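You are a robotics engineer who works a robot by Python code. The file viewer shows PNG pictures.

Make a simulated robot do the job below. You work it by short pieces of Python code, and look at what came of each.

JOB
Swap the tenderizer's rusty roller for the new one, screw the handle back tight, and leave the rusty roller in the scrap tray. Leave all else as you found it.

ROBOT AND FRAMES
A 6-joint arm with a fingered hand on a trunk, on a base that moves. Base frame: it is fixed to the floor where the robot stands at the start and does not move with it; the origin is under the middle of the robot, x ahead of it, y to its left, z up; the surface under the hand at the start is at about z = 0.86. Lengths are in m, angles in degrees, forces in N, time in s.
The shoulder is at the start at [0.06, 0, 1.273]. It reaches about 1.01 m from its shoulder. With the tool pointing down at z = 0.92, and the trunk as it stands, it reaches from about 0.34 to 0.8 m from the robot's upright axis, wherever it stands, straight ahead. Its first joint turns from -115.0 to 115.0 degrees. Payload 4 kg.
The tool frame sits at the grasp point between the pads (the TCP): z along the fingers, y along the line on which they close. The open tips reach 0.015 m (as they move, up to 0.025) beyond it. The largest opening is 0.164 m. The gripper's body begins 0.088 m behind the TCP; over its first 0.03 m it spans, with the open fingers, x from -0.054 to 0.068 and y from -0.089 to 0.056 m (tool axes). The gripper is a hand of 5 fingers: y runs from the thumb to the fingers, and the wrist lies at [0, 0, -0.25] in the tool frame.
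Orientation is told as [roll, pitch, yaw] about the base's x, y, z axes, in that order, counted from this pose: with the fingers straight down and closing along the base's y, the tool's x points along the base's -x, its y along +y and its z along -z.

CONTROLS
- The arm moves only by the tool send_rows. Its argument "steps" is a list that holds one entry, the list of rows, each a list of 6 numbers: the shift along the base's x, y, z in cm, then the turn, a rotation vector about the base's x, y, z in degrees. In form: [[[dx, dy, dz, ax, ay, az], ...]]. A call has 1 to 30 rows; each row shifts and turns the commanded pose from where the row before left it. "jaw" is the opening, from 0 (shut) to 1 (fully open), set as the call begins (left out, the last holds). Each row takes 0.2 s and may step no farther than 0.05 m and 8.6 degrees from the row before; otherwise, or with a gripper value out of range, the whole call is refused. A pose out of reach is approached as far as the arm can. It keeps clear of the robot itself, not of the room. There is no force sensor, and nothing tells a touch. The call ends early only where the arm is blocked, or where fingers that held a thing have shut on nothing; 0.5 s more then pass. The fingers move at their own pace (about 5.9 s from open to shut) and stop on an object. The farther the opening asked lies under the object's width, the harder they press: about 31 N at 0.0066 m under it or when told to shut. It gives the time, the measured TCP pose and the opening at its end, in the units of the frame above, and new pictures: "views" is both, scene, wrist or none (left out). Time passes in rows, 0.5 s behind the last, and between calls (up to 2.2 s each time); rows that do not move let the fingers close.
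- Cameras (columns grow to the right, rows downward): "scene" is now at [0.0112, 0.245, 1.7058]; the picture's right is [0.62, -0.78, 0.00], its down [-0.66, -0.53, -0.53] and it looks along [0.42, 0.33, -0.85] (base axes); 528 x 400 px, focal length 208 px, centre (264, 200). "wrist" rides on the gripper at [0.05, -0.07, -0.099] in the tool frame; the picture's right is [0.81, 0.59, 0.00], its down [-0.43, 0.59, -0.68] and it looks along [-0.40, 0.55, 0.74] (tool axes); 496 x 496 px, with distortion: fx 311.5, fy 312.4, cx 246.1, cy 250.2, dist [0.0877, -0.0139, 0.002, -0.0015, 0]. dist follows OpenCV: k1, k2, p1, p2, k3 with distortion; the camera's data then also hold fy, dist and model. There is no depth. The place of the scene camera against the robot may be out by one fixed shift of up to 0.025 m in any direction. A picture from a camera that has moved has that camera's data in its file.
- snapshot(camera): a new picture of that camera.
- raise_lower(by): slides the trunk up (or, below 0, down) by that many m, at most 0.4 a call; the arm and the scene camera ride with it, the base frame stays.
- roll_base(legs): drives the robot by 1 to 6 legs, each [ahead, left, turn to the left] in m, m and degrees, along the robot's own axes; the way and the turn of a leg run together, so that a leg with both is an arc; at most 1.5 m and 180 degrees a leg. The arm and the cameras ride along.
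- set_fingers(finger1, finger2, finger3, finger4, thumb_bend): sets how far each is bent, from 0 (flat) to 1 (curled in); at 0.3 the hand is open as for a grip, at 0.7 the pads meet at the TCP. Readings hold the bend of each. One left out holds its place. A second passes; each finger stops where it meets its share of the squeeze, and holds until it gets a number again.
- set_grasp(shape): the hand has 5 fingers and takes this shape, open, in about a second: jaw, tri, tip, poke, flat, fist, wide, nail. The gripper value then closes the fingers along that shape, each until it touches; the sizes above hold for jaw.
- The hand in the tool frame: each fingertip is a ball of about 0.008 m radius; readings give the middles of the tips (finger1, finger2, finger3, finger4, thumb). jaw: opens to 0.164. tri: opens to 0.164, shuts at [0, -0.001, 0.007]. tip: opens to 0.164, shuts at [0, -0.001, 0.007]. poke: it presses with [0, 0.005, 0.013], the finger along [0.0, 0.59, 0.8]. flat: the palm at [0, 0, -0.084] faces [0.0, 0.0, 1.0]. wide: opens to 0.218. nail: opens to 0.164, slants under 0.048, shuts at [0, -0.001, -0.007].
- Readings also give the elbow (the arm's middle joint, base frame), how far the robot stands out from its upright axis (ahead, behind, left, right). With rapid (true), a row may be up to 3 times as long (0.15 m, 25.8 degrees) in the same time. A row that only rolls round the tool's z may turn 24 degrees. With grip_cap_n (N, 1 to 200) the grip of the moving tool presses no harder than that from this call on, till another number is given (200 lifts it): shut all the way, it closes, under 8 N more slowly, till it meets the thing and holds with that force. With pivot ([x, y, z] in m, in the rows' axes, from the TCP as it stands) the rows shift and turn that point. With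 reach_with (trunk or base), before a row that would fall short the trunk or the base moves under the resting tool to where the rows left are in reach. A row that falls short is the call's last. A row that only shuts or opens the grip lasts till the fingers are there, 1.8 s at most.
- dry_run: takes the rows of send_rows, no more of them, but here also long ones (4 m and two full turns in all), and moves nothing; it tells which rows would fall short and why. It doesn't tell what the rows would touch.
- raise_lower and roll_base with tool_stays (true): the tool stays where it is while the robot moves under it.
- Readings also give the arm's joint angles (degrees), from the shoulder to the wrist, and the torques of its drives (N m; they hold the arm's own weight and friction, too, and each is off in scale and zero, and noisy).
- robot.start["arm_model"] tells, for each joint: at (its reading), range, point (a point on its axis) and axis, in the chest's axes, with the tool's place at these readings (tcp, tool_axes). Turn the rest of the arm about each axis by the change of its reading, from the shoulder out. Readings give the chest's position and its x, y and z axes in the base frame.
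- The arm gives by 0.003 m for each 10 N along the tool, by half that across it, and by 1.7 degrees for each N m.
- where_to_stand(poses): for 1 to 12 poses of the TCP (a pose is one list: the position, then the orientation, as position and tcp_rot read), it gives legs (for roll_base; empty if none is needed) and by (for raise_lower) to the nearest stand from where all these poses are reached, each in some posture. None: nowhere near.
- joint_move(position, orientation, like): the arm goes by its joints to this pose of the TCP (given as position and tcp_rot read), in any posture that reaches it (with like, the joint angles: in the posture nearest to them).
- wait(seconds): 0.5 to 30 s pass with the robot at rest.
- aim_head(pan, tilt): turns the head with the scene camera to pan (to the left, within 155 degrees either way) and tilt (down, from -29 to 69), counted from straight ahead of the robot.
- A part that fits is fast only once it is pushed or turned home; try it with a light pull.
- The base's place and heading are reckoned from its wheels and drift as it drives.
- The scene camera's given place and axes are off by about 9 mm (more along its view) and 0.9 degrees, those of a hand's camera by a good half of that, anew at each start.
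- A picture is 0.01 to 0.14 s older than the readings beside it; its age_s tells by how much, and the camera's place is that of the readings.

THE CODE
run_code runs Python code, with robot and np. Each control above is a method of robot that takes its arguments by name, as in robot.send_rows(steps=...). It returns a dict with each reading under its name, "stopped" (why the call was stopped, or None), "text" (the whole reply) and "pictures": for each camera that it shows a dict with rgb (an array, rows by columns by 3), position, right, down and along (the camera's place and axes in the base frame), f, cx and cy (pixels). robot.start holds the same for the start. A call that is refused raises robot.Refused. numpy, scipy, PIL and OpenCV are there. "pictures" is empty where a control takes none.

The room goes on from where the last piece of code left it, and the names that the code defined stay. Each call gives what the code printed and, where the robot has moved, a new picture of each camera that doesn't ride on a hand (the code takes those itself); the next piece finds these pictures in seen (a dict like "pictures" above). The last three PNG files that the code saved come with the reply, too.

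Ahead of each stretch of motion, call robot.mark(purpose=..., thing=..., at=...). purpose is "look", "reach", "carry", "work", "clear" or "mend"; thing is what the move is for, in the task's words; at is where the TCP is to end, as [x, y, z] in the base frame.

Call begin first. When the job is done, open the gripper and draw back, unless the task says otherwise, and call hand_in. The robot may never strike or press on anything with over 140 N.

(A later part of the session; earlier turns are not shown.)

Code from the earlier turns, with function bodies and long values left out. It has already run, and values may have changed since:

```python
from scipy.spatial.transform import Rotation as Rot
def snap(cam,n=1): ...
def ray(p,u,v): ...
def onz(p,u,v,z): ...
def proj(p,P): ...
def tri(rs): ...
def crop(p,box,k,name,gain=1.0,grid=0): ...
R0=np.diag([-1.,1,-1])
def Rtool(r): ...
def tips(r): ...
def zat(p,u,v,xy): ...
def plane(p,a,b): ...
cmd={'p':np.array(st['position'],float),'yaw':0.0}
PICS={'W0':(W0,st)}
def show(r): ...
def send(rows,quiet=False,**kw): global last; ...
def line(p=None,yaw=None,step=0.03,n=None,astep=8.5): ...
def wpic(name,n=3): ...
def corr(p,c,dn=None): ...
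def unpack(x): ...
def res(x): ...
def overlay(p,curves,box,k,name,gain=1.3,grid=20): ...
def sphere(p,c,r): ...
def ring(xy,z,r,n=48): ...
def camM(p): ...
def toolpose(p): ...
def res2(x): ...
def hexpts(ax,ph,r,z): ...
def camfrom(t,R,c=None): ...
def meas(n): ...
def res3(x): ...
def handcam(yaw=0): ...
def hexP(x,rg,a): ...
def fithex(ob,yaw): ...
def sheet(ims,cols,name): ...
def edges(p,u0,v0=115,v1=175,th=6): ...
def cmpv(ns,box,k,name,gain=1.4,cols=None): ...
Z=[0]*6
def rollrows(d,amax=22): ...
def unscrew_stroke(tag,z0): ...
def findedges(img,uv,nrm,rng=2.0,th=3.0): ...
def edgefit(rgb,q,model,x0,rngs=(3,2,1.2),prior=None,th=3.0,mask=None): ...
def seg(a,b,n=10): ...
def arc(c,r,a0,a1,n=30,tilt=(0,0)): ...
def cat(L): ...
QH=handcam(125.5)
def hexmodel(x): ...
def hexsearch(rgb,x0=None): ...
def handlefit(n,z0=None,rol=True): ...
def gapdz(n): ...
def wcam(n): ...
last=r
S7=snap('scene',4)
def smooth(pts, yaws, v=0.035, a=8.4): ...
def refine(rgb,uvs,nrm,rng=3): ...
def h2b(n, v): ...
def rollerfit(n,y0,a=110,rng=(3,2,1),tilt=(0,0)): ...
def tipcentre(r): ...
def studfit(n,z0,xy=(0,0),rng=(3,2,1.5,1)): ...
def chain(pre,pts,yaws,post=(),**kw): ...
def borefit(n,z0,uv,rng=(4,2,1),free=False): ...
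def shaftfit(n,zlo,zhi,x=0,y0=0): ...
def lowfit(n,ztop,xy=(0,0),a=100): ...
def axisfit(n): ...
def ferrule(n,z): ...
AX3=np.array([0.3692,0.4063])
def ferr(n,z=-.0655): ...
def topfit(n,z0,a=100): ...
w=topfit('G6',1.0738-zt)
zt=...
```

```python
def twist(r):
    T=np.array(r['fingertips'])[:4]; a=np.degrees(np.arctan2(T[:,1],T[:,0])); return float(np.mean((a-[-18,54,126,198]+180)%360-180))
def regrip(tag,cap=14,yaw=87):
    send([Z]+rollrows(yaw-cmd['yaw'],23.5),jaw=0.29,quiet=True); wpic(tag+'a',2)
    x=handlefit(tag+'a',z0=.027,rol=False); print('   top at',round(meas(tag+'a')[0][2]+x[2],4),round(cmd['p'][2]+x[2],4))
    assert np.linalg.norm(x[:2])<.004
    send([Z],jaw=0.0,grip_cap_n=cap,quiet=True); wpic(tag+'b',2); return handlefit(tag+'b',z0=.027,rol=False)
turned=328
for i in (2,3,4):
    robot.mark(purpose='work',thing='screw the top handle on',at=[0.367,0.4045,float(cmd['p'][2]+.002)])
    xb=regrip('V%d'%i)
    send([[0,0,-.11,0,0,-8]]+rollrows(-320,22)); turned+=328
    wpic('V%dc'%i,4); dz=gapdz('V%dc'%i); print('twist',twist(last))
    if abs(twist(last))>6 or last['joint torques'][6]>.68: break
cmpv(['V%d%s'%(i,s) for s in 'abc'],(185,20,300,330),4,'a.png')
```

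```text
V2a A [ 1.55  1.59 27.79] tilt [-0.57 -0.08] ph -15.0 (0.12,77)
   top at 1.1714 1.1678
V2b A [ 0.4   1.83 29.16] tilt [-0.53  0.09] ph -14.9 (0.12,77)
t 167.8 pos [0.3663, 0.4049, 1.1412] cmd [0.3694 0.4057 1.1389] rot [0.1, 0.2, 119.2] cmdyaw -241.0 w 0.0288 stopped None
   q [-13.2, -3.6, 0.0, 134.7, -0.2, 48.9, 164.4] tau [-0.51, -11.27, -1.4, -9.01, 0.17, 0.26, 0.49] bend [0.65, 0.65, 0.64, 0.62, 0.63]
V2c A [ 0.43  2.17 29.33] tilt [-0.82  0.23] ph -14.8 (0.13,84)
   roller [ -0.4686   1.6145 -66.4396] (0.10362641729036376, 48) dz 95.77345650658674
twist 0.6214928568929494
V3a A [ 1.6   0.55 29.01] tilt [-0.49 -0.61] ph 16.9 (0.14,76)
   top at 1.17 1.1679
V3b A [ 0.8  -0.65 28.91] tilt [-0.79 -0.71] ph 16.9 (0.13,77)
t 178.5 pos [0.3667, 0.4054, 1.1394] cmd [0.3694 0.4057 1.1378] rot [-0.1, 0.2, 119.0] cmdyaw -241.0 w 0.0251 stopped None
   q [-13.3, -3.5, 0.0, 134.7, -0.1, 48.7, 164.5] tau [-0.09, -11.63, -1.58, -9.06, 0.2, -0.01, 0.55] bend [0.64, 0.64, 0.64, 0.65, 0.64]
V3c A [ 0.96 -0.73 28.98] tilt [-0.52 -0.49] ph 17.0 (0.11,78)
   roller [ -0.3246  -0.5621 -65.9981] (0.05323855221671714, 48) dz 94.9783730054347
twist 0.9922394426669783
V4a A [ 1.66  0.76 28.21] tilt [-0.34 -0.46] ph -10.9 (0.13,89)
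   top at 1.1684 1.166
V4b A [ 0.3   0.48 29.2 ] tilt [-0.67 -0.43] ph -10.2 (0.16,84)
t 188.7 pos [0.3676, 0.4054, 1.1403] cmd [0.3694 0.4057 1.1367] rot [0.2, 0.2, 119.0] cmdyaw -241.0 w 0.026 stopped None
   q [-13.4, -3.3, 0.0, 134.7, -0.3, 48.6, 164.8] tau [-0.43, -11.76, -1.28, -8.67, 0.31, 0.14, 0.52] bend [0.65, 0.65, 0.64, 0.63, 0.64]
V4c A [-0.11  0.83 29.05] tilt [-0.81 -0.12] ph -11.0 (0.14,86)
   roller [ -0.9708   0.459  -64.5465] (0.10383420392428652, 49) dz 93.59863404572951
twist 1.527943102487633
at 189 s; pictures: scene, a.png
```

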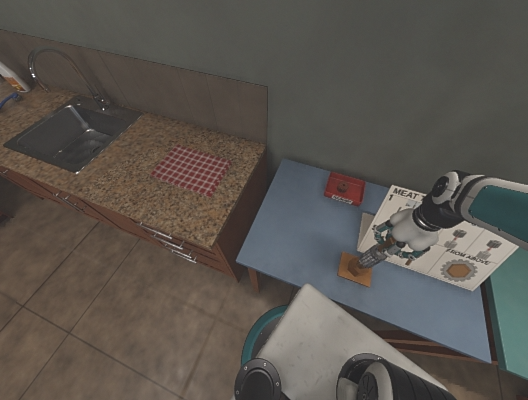

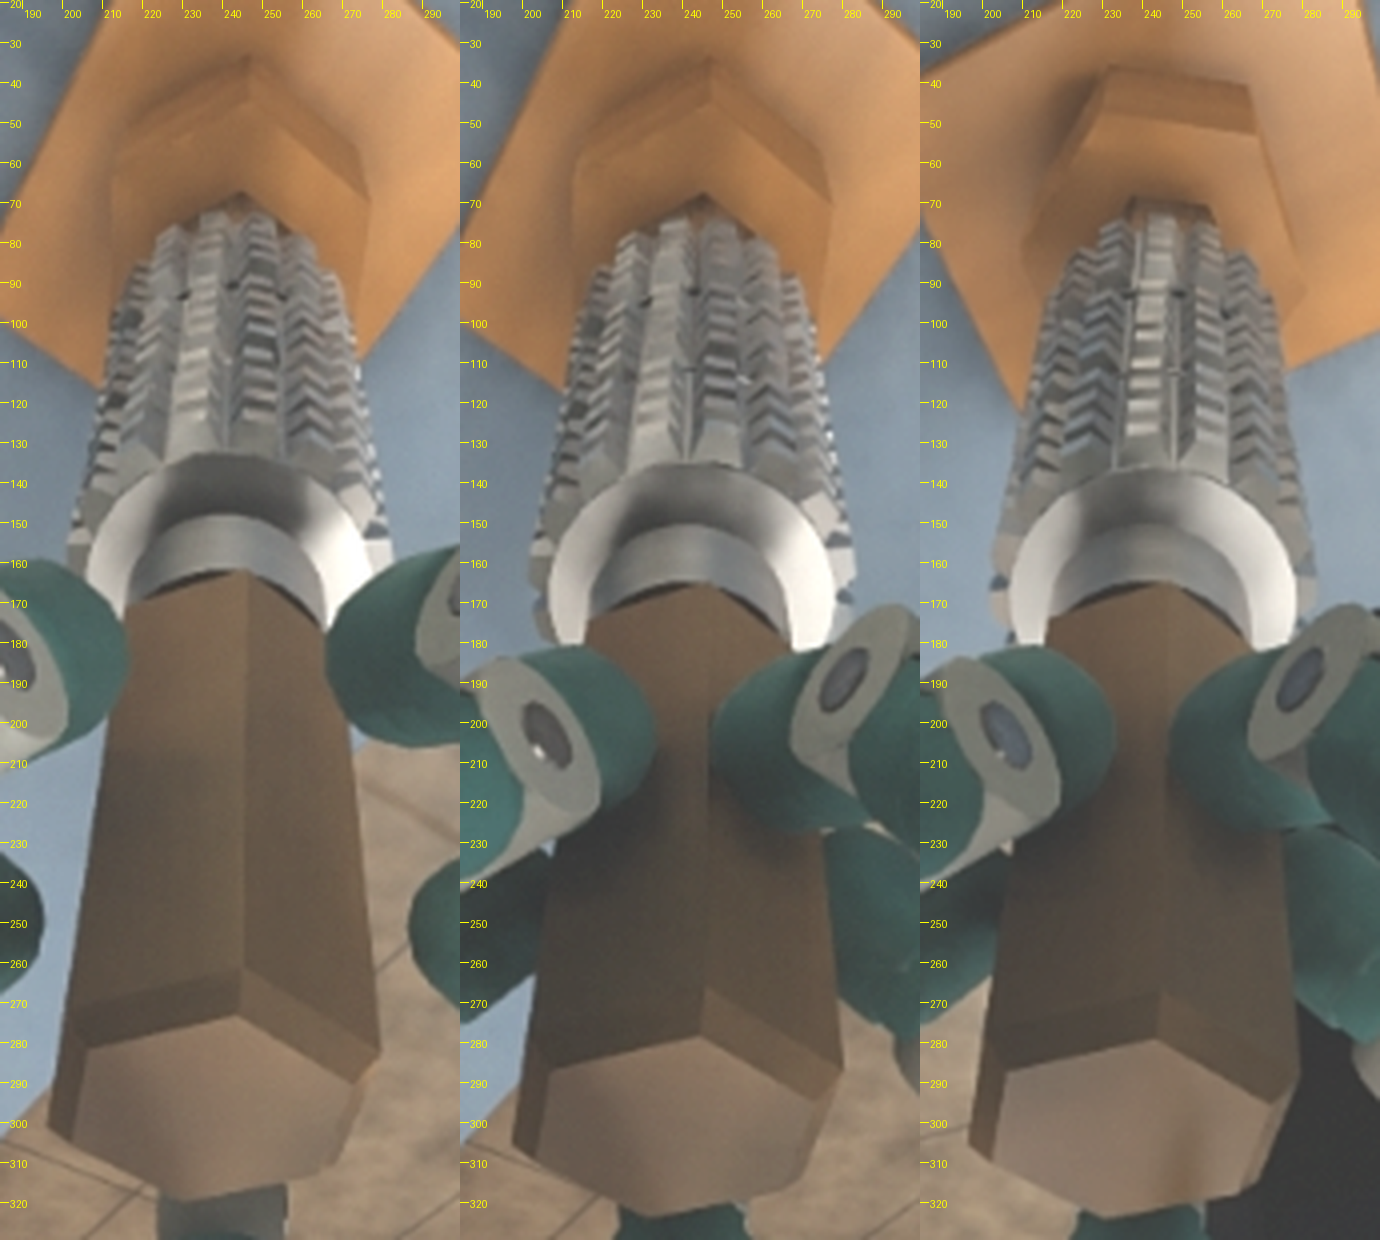

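```python
robot.mark(purpose='work',thing='screw the top handle on',at=[0.367,0.405,1.139])
xb=regrip('V5')
def resisted(): return abs(twist(last))>6 or last['joint torques'][6]>.66
send([[0,0,-.08,0,0,-8]]+rollrows(-232,22)); print('twist',twist(last))
if not resisted():
    send(rollrows(-88,15)); print('twist',twist(last))
wpic('V5c',4); dz=gapdz('V5c')
cmpv(['V5%s'%s for s in 'abc'],(185,20,300,330),4,'a.png')
```

```text
V5a A [ 1.04  1.57 29.27] tilt [-0.56 -0.17] ph 21.1 (0.14,85)
   top at 1.1675 1.166
V5b A [ 0.71  0.77 29.43] tilt [-0.66 -0.3 ] ph 21.3 (0.14,86)
t 198.3 pos [0.3678, 0.4053, 1.1378] cmd [0.3694 0.4057 1.1359] rot [0.0, 0.4, -152.9] cmdyaw -153.0 w 0.0273 stopped None
   q [-13.0, -3.3, 0.0, 134.9, 0.2, 48.0, 76.0] tau [-0.03, -11.04, -1.19, -9.23, 0.2, 0.07, 0.5] bend [0.63, 0.64, 0.64, 0.64, 0.63]
twist 1.0102037522530267
t 200.0 pos [0.3686, 0.4051, 1.1383] cmd [0.3694 0.4057 1.1359] rot [0.2, 0.2, 119.2] cmdyaw -241.0 w 0.0287 stopped None
   q [-13.2, -2.9, 0.0, 134.6, -0.3, 48.4, 164.4] tau [0.05, -11.5, -1.44, -9.8, 0.02, -0.01, 0.54] bend [0.63, 0.64, 0.65, 0.64, 0.63]
twist 0.3992888712459006
V5c A [ 1.06  0.53 29.55] tilt [ 0.15 -0.74] ph 22.4 (0.17,86)
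   roller [ -0.3774   0.5098 -62.9997] (0.09244233619710218, 45) dz 92.55099205498435
at 200 s; pictures: scene, a.png
```

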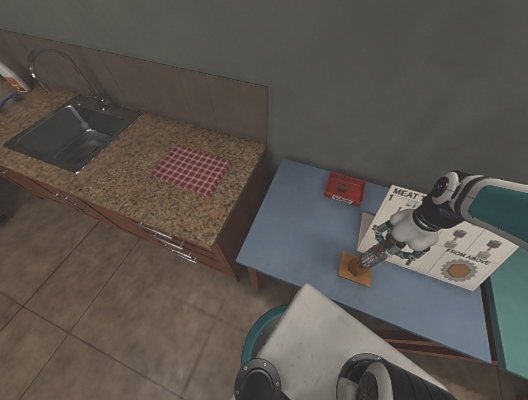

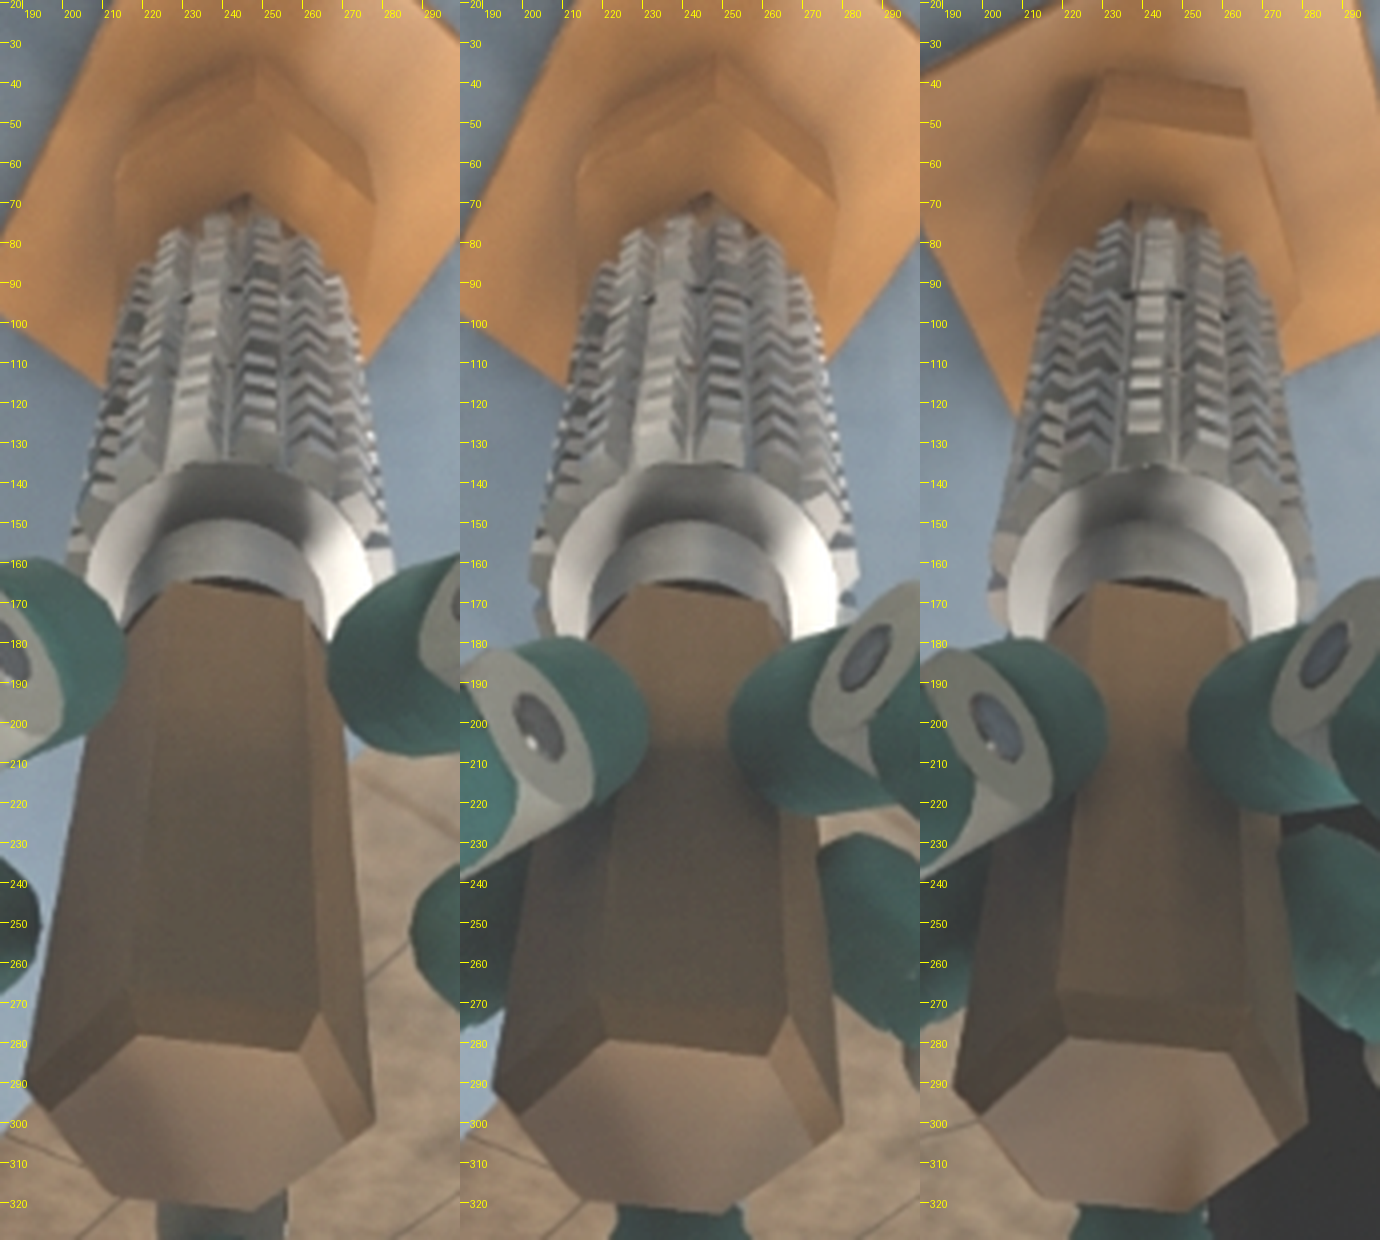

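```python
robot.mark(purpose='work',thing='screw the top handle tight',at=[0.367,0.405,1.138])
xb=regrip('V6',cap=18)
def habs(n,x): return (PICS[n][1]['tcp_rot'][2]-125.5+np.degrees(x[5]))%60
print('abs',habs('V6b',xb))
k=0
while cmd['yaw']>-200:
    send([[0,0,0,0,0,-10]]*4); k+=1
    n='V6_%d'%k; wpic(n,2); x=handlefit(n,z0=.028,rol=False); print('   twist',round(twist(last),1),'abs',round(habs(n,x),1))
    dph=(np.degrees(x[5]-xb[5])+30)%60-30
    if resisted() or abs(dph)>5: break
gapdz(n); cmpv(['V6b',n],(165,20,320,330),4,'a.png')
```

```text
V6a A [ 0.53  1.62 27.76] tilt [0.14 0.16] ph -6.1 (0.11,77)
   top at 1.1662 1.1637
V6b A [-0.03  1.02 29.02] tilt [-0.3  -0.32] ph -5.9 (0.13,79)
abs 15.841917865289425
t 207.5 pos [0.3669, 0.4049, 1.1374] cmd [0.3694 0.4057 1.1359] rot [-0.1, 0.0, 47.4] cmdyaw 47.0 w 0.0273 stopped None
   q [-13.2, -3.1, 0.0, 134.8, -0.1, 48.4, -123.8] tau [-0.15, -10.68, -1.12, -9.32, 0.19, 0.14, 0.5] bend [0.65, 0.65, 0.64, 0.63, 0.63]
V6_1 A [ 0.01  1.26 28.97] tilt [-0.58  0.14] ph -5.5 (0.17,78)
   twist -1.1 abs 36.4
t 208.6 pos [0.3664, 0.405, 1.1384] cmd [0.3694 0.4057 1.1359] rot [-0.1, 0.0, 7.2] cmdyaw 7.0 w 0.0273 stopped None
   q [-13.3, -3.3, 0.0, 134.9, -0.2, 48.2, -83.6] tau [-0.03, -11.35, -1.39, -9.24, -0.03, 0.19, 0.52] bend [0.65, 0.65, 0.64, 0.63, 0.63]
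V6_2 A [-0.15  1.63 28.87] tilt [-0.61  0.25] ph -6.7 (0.17,76)
   twist 0.8 abs 55.0
t 209.8 pos [0.3668, 0.4059, 1.1377] cmd [0.3694 0.4057 1.1359] rot [-0.1, -0.1, -32.6] cmdyaw -33.0 w 0.0268 stopped None
   q [-13.3, -3.1, 0.0, 134.8, -0.1, 48.3, -43.8] tau [1.0, -11.9, -1.42, -10.59, -0.07, -0.02, 0.49] bend [0.65, 0.65, 0.64, 0.63, 0.63]
V6_3 A [-0.32  1.74 28.72] tilt [-0.51 -0.44] ph -7.7 (0.25,72)
   twist 1.6 abs 14.2
t 211.1 pos [0.3667, 0.4059, 1.1371] cmd [0.3694 0.4057 1.1359] rot [-0.1, -0.1, -72.4] cmdyaw -73.0 w 0.0265 stopped None
   q [-13.2, -3.1, 0.0, 134.8, -0.1, 48.3, -4.1] tau [1.47, -11.87, -1.3, -8.41, 0.0, 0.35, 0.72] bend [0.65, 0.65, 0.64, 0.63, 0.64]
V6_4 A [-0.64  1.19 28.76] tilt [-0.51 -0.13] ph -2.1 (0.16,80)
   twist -3.2 abs 40.0
V6_4 A [ 0.11  1.09 29.18] tilt [-0.24 -0.06] ph 11.2 (0.31,38)
   roller [ -0.8521   0.6453 -63.1539] (0.2624558524079629, 46) dz 92.33092937800984
at 211 s; pictures: scene, a.png
```

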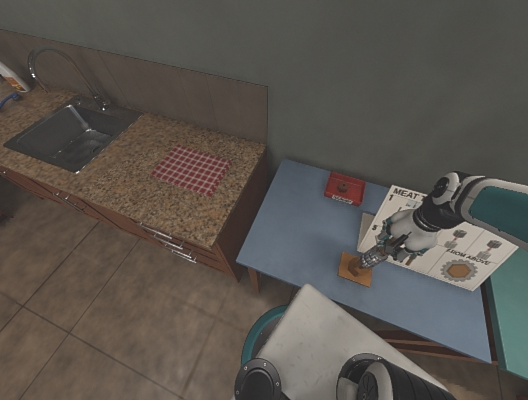

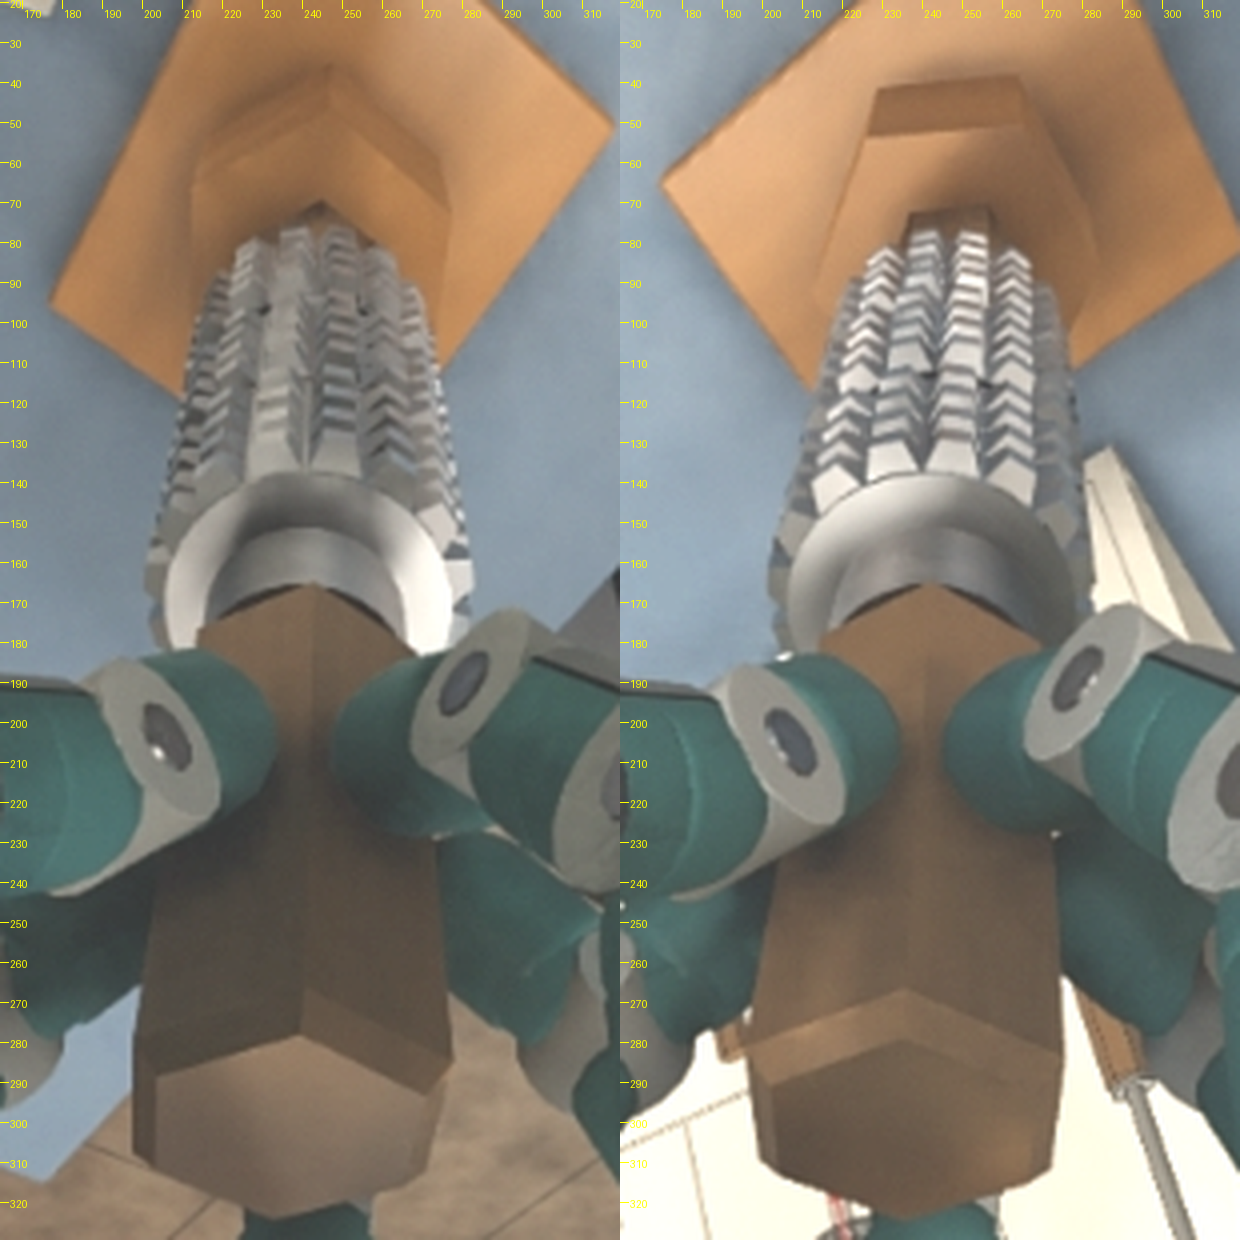

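```python
def plateang(n):
    q=wcam(n)
    def model(w):
        c,s=np.cos(w[2]),np.sin(w[2]); C=[np.array([w[0]+c*a-s*b,w[1]+s*a+c*b,.872]) for a,b in ((.0487,.0595),(-.0487,.0595),(-.0487,-.0595),(.0487,-.0595))]
        return cat([seg(C[i],C[(i+1)%4],25) for i in range(4)])
    w,E,m,k=edgefit(q['rgb'],q,model,[.3675,.4065,np.radians(16.8)],(5,3,2),mask=lambda uv:(uv[:,1]>6)&((np.abs(uv[:,0]-244)>38)|(uv[:,1]<60)),th=8)
    return round(float(np.degrees(w[2])),1),w[:2].round(4),round(m,2),k
print(plateang('V6b'),plateang('V6_4'),plateang('T1'))
def tighten(d,**kw):
    global k
    send([[0,0,0,0,0,-d/2]]*2,quiet=True,**kw); k+=1; n='V6_%d'%k; wpic(n,2); x=handlefit(n,z0=.029,rol=False)
    print('   yaw',cmd['yaw'],last['tcp_rot'][2],'tau7',last['joint torques'][6],'twist',round(twist(last),1),'abs',round(habs(n,x),1),'plate',plateang(n),'w',last['width']); return n
k=4
n=tighten(10,jaw=0.0,grip_cap_n=200)
for i in range(2):
    if last['joint torques'][6]>1.1: break
    n=tighten(10)
cmpv(['V6_4',n],(165,20,320,330),4,'a.png')
```

```text
(16.5, array([0.3661, 0.4073]), 0.28, 57) (16.7, array([0.3681, 0.4064]), 0.24, 61) (16.7, array([0.3692, 0.4065]), 0.24, 73)
V6_5 A [-0.11  1.25 29.48] tilt [-0.39 -0.39] ph -6.0 (0.40,57)
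   yaw -83.0 -82.2 tau7 0.83 twist -3.4 abs 26.3 plate (16.8, array([0.3695, 0.4066]), 0.25, 59) w 0.0267
V6_6 A [-0.59  0.39 28.96] tilt [-0.14 -0.08] ph 6.5 (0.16,82)
   yaw -93.0 -92.0 tau7 1.1 twist -10.0 abs 29.0 plate (16.6, array([0.3688, 0.4046]), 0.23, 57) w 0.0267
V6_7 A [-0.64 -0.27 29.19] tilt [-0.04 -0.48] ph 14.9 (0.14,79)
   yaw -103.0 -101.0 tau7 1.46 twist -13.6 abs 28.4 plate (16.6, array([0.3688, 0.4046]), 0.26, 55) w 0.0267
at 214 s; pictures: scene, a.png
```

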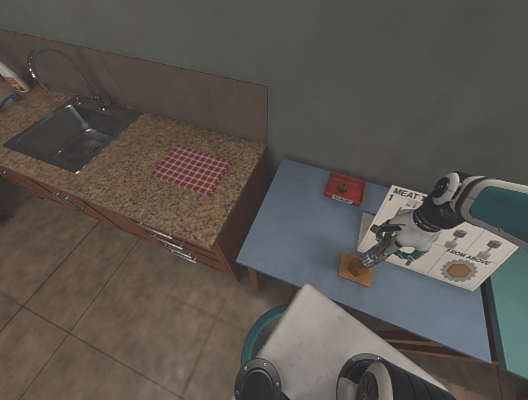

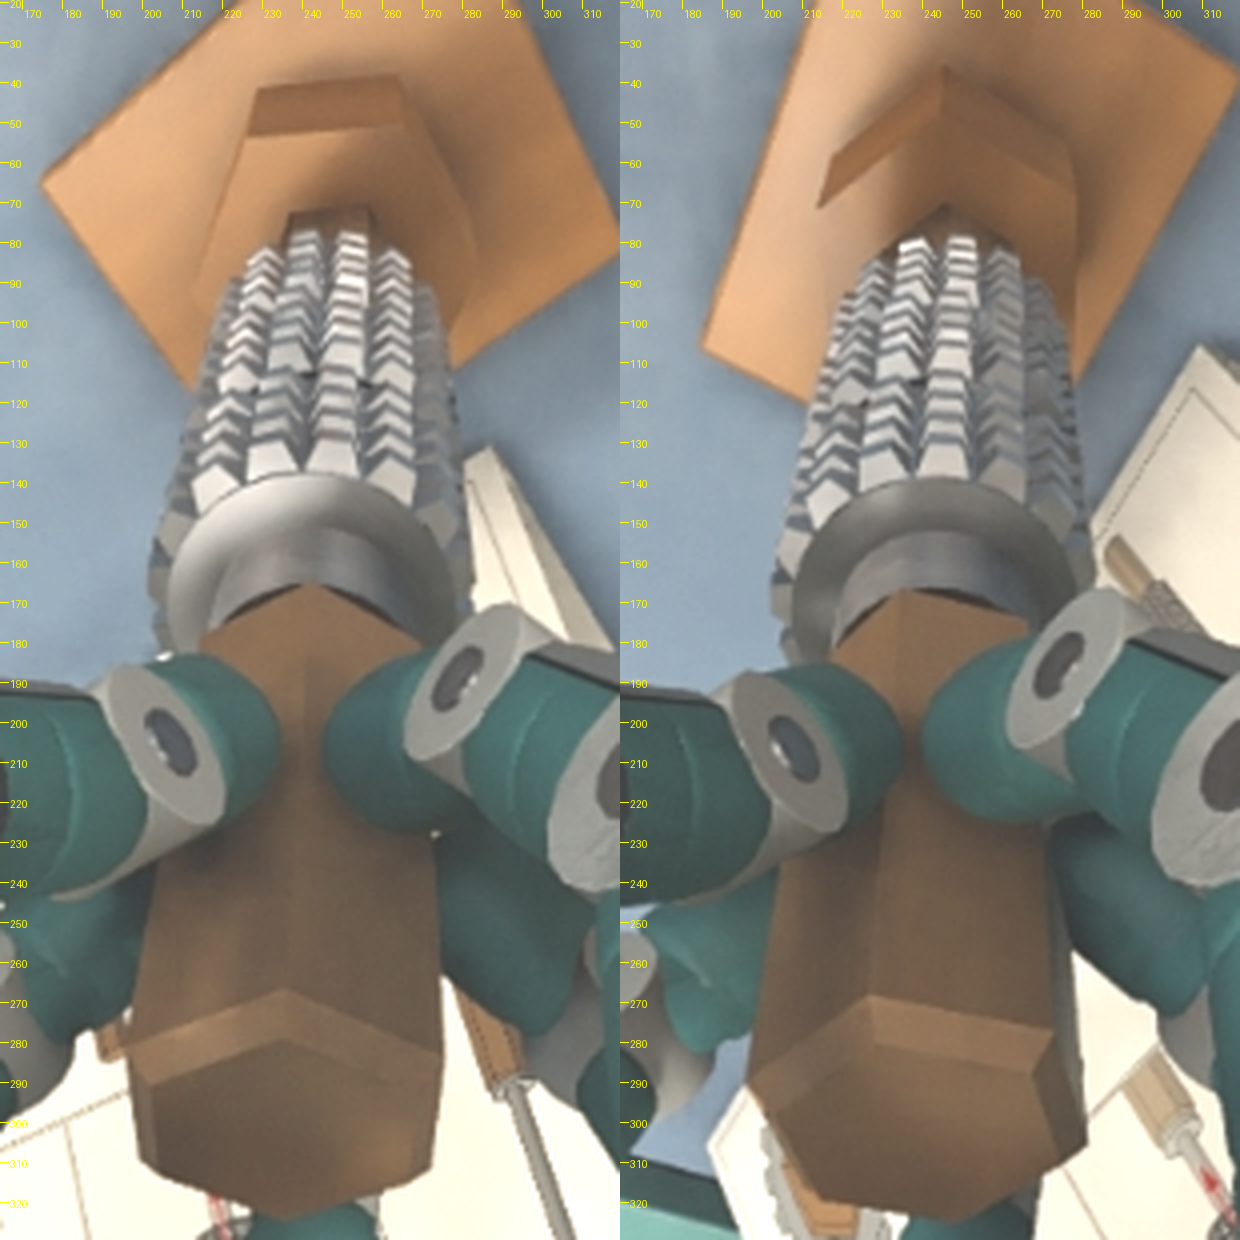

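```python
x,E,m,kk=edgefit(PICS['V6_5'][0]['rgb'],QH,hexmodel,[-.0006,.001,.029,0,0,0],(3,2,1.5,1)); print('V6_5',np.degrees(x[5]),m,kk,habs('V6_5',x))
robot.mark(purpose='clear',thing='top handle',at=[0.367,0.405,1.22])
send([Z],jaw=0.42)
wpic('F1',5); x=handlefit('F1',z0=.028,rol=False); print('abs',habs('F1',x),'top',meas('F1')[0][2]+x[2]); gapdz('F1'); gapdz('W3')
cmpv(['W3','F1'],(165,20,320,330),4,'a.png')
```

```text
V6_5 -1.6973877704976388 0.16379341034525735 69 30.60261222950237
t 215.4 pos [0.3666, 0.4034, 1.1381] cmd [0.3694 0.4057 1.1359] rot [-0.2, 0.1, -102.6] cmdyaw -103.0 w 0.0691 stopped None
   q [-13.0, -3.2, 0.0, 134.7, 0.3, 48.4, 25.6] tau [-0.13, -10.86, -1.43, -8.79, 0.18, 0.13, 0.5] bend [0.53, 0.53, 0.53, 0.53, 0.53]
F1 A [ 0.17 -1.07 27.74] tilt [ 0.03 -0.52] ph 17.0 (0.13,78)
abs 28.919559929480926 top 1.1658537025786255
F1 A [ 0.17 -1.08 27.74] tilt [ 0.04 -0.52] ph 17.1 (0.13,79)
   roller [ -0.6318  -0.4901 -64.4109] (0.3326578402771603, 45) dz 92.15118750400566
W3 A [ 1.04 -0.82 24.33] tilt [-0.29  0.25] ph -18.9 (0.15,83)
   roller [  0.3486  -0.3702 -68.6861] (0.16486759344911267, 36) dz 93.01434905010363
at 215 s; pictures: scene, a.png
```

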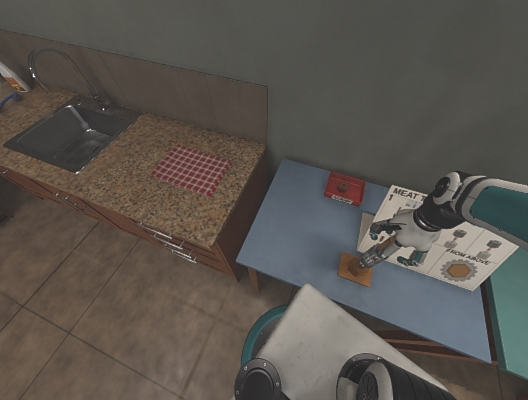

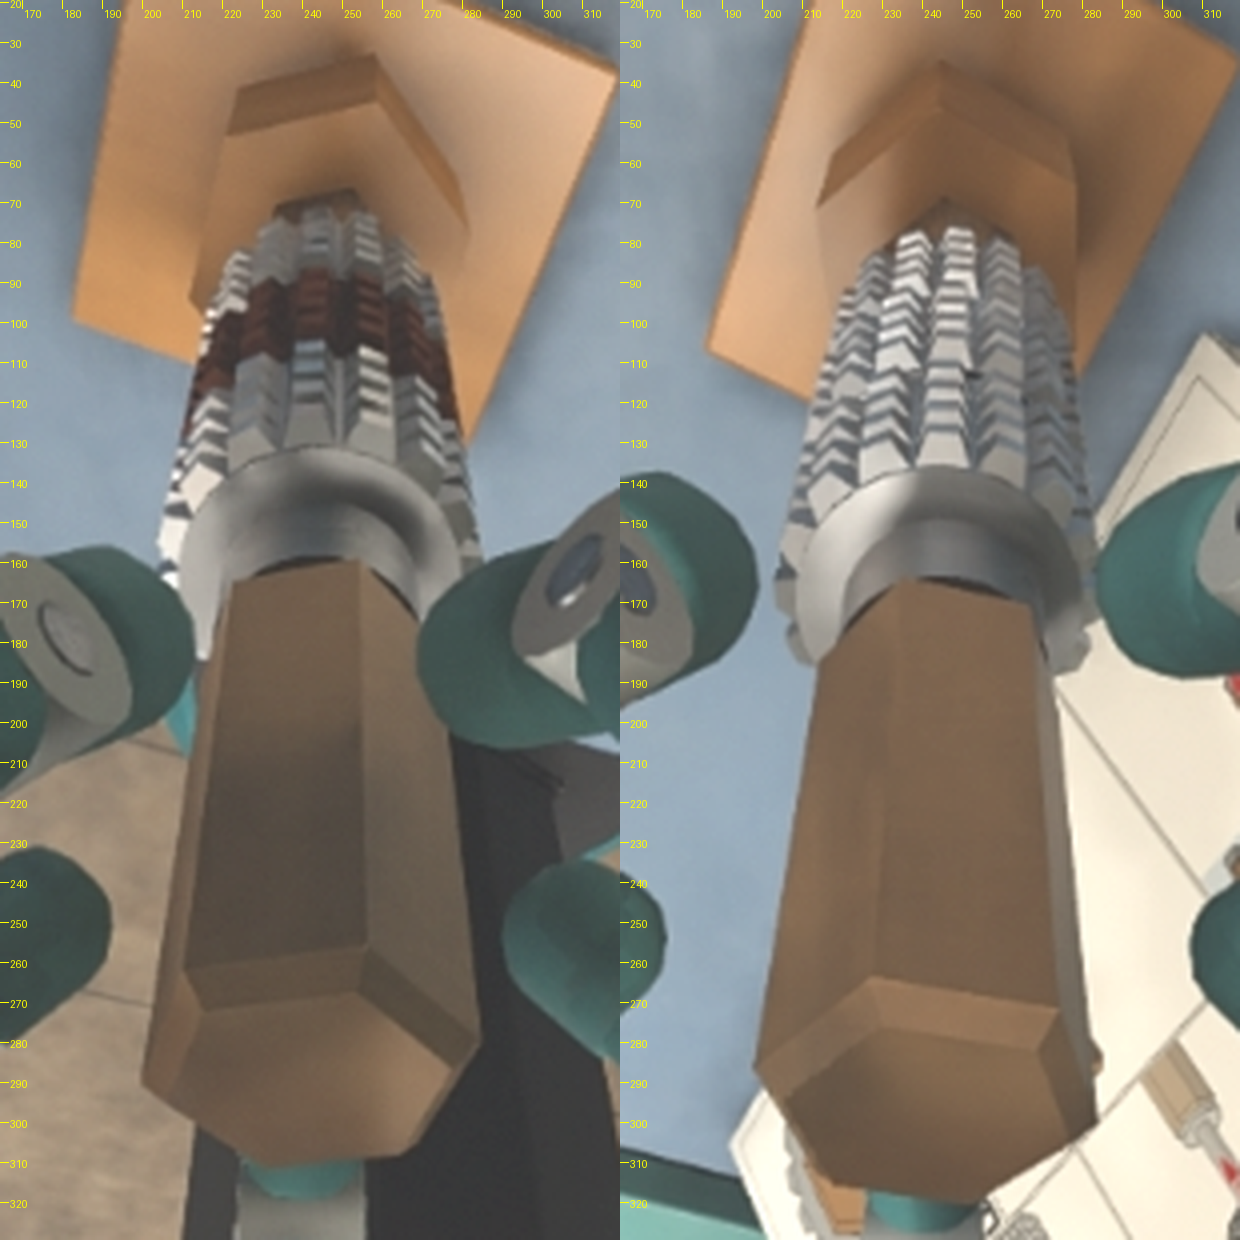

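```python
rows=[[0,0,d,0,0,0] for d in (1.5,3,3.5,3.5,2)]
t=robot.dry_run(steps=[rows])['text']; print(t)
if 'every row is in reach' in t:
    robot.mark(purpose='clear',thing='tenderizer',at=[0.367,0.405,1.272])
    send(rows,jaw=1.0)
    F2=wpic('F2',3); SF=snap('scene',5)
    crop(F2,(0,0,496,496),2,'a.png',1.3,20)
    sheet([crop(S7,(290,150,500,310),4,'b.png',1.4,10),crop(SF,(290,150,500,310),4,'b.png',1.4,10)],2,'b.png')
```

```text
every row is in reach
fingertips at the last pose, as now bent (base frame): [[0.363, 0.446, 1.266], [0.405, 0.421, 1.266], [0.394, 0.373, 1.266], [0.345, 0.368, 1.266], [0.326, 0.414, 1.267]]
t 217.0 pos [0.3675, 0.4049, 1.2735] cmd [0.3694 0.4057 1.2709] rot [-0.2, 0.1, -102.6] cmdyaw -103.0 w 0.1518 stopped None
   q [-13.1, -13.5, 0.0, 123.5, 0.2, 70.0, 25.7] tau [-0.03, -8.47, -1.34, -10.19, 0.18, 0.07, 0.53] bend [0.31, 0.31, 0.31, 0.31, 0.34]
at 217 s; pictures: scene, a.png, b.png
```

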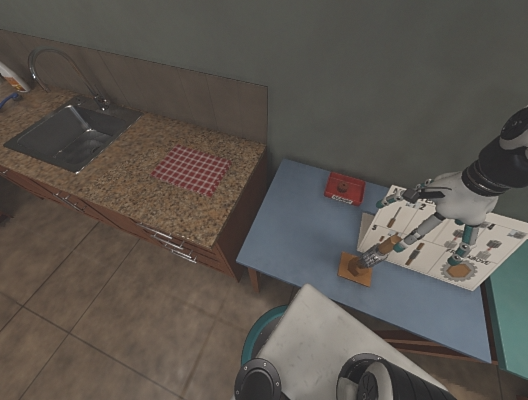

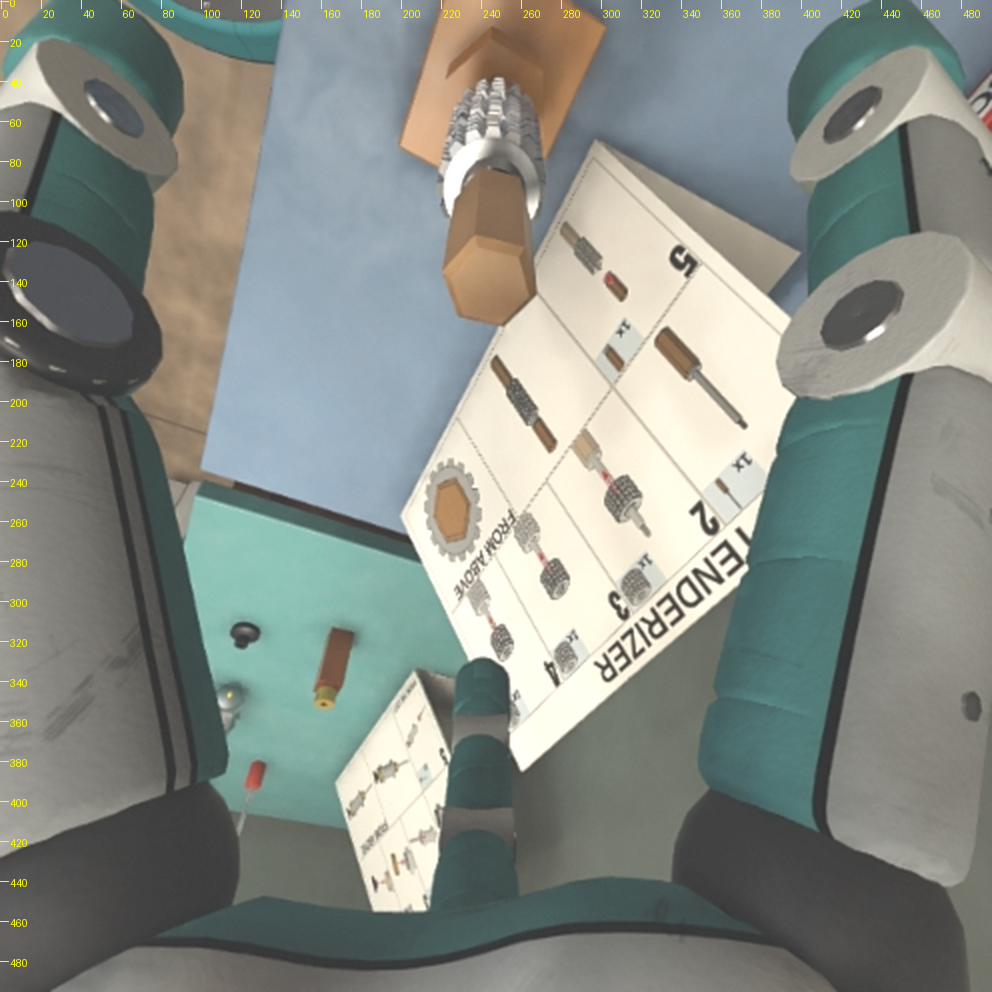

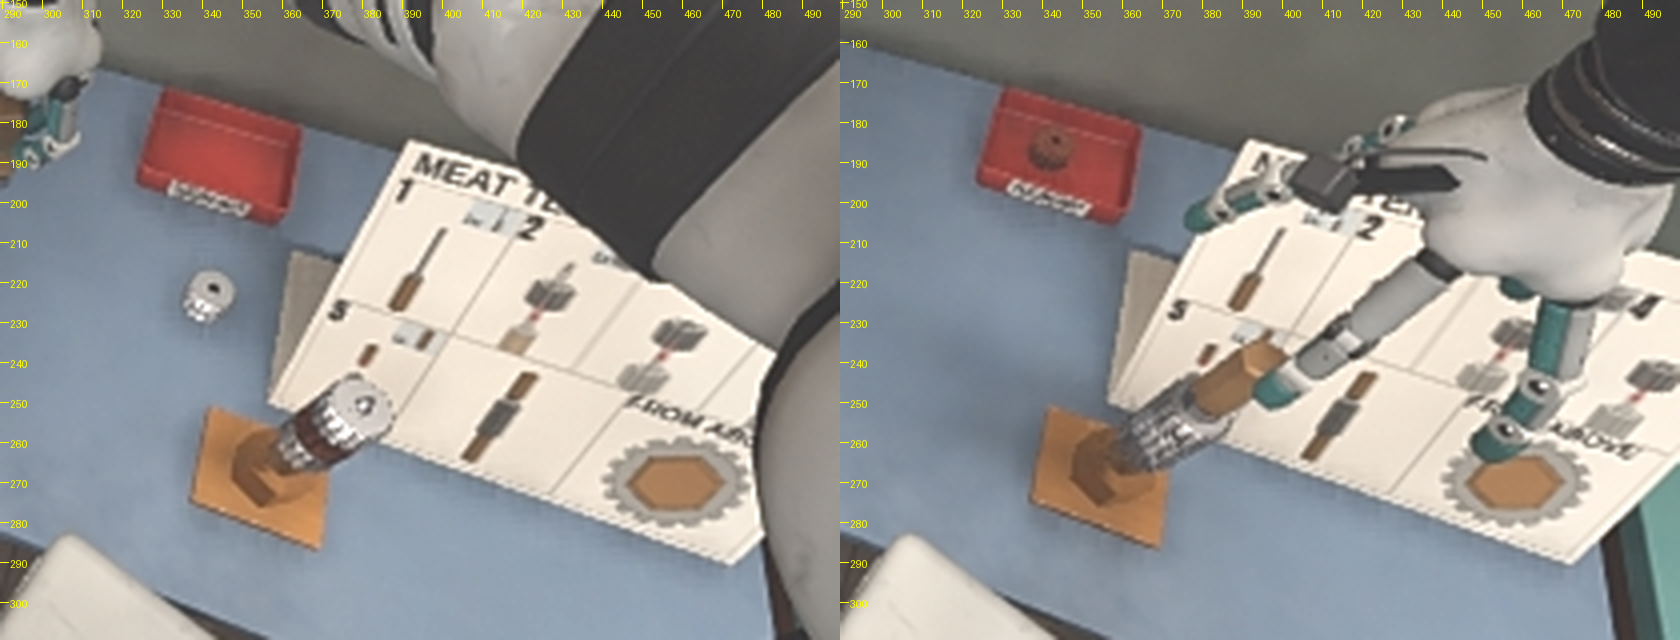

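Request:
hand_in()

```text
Handed in.
```

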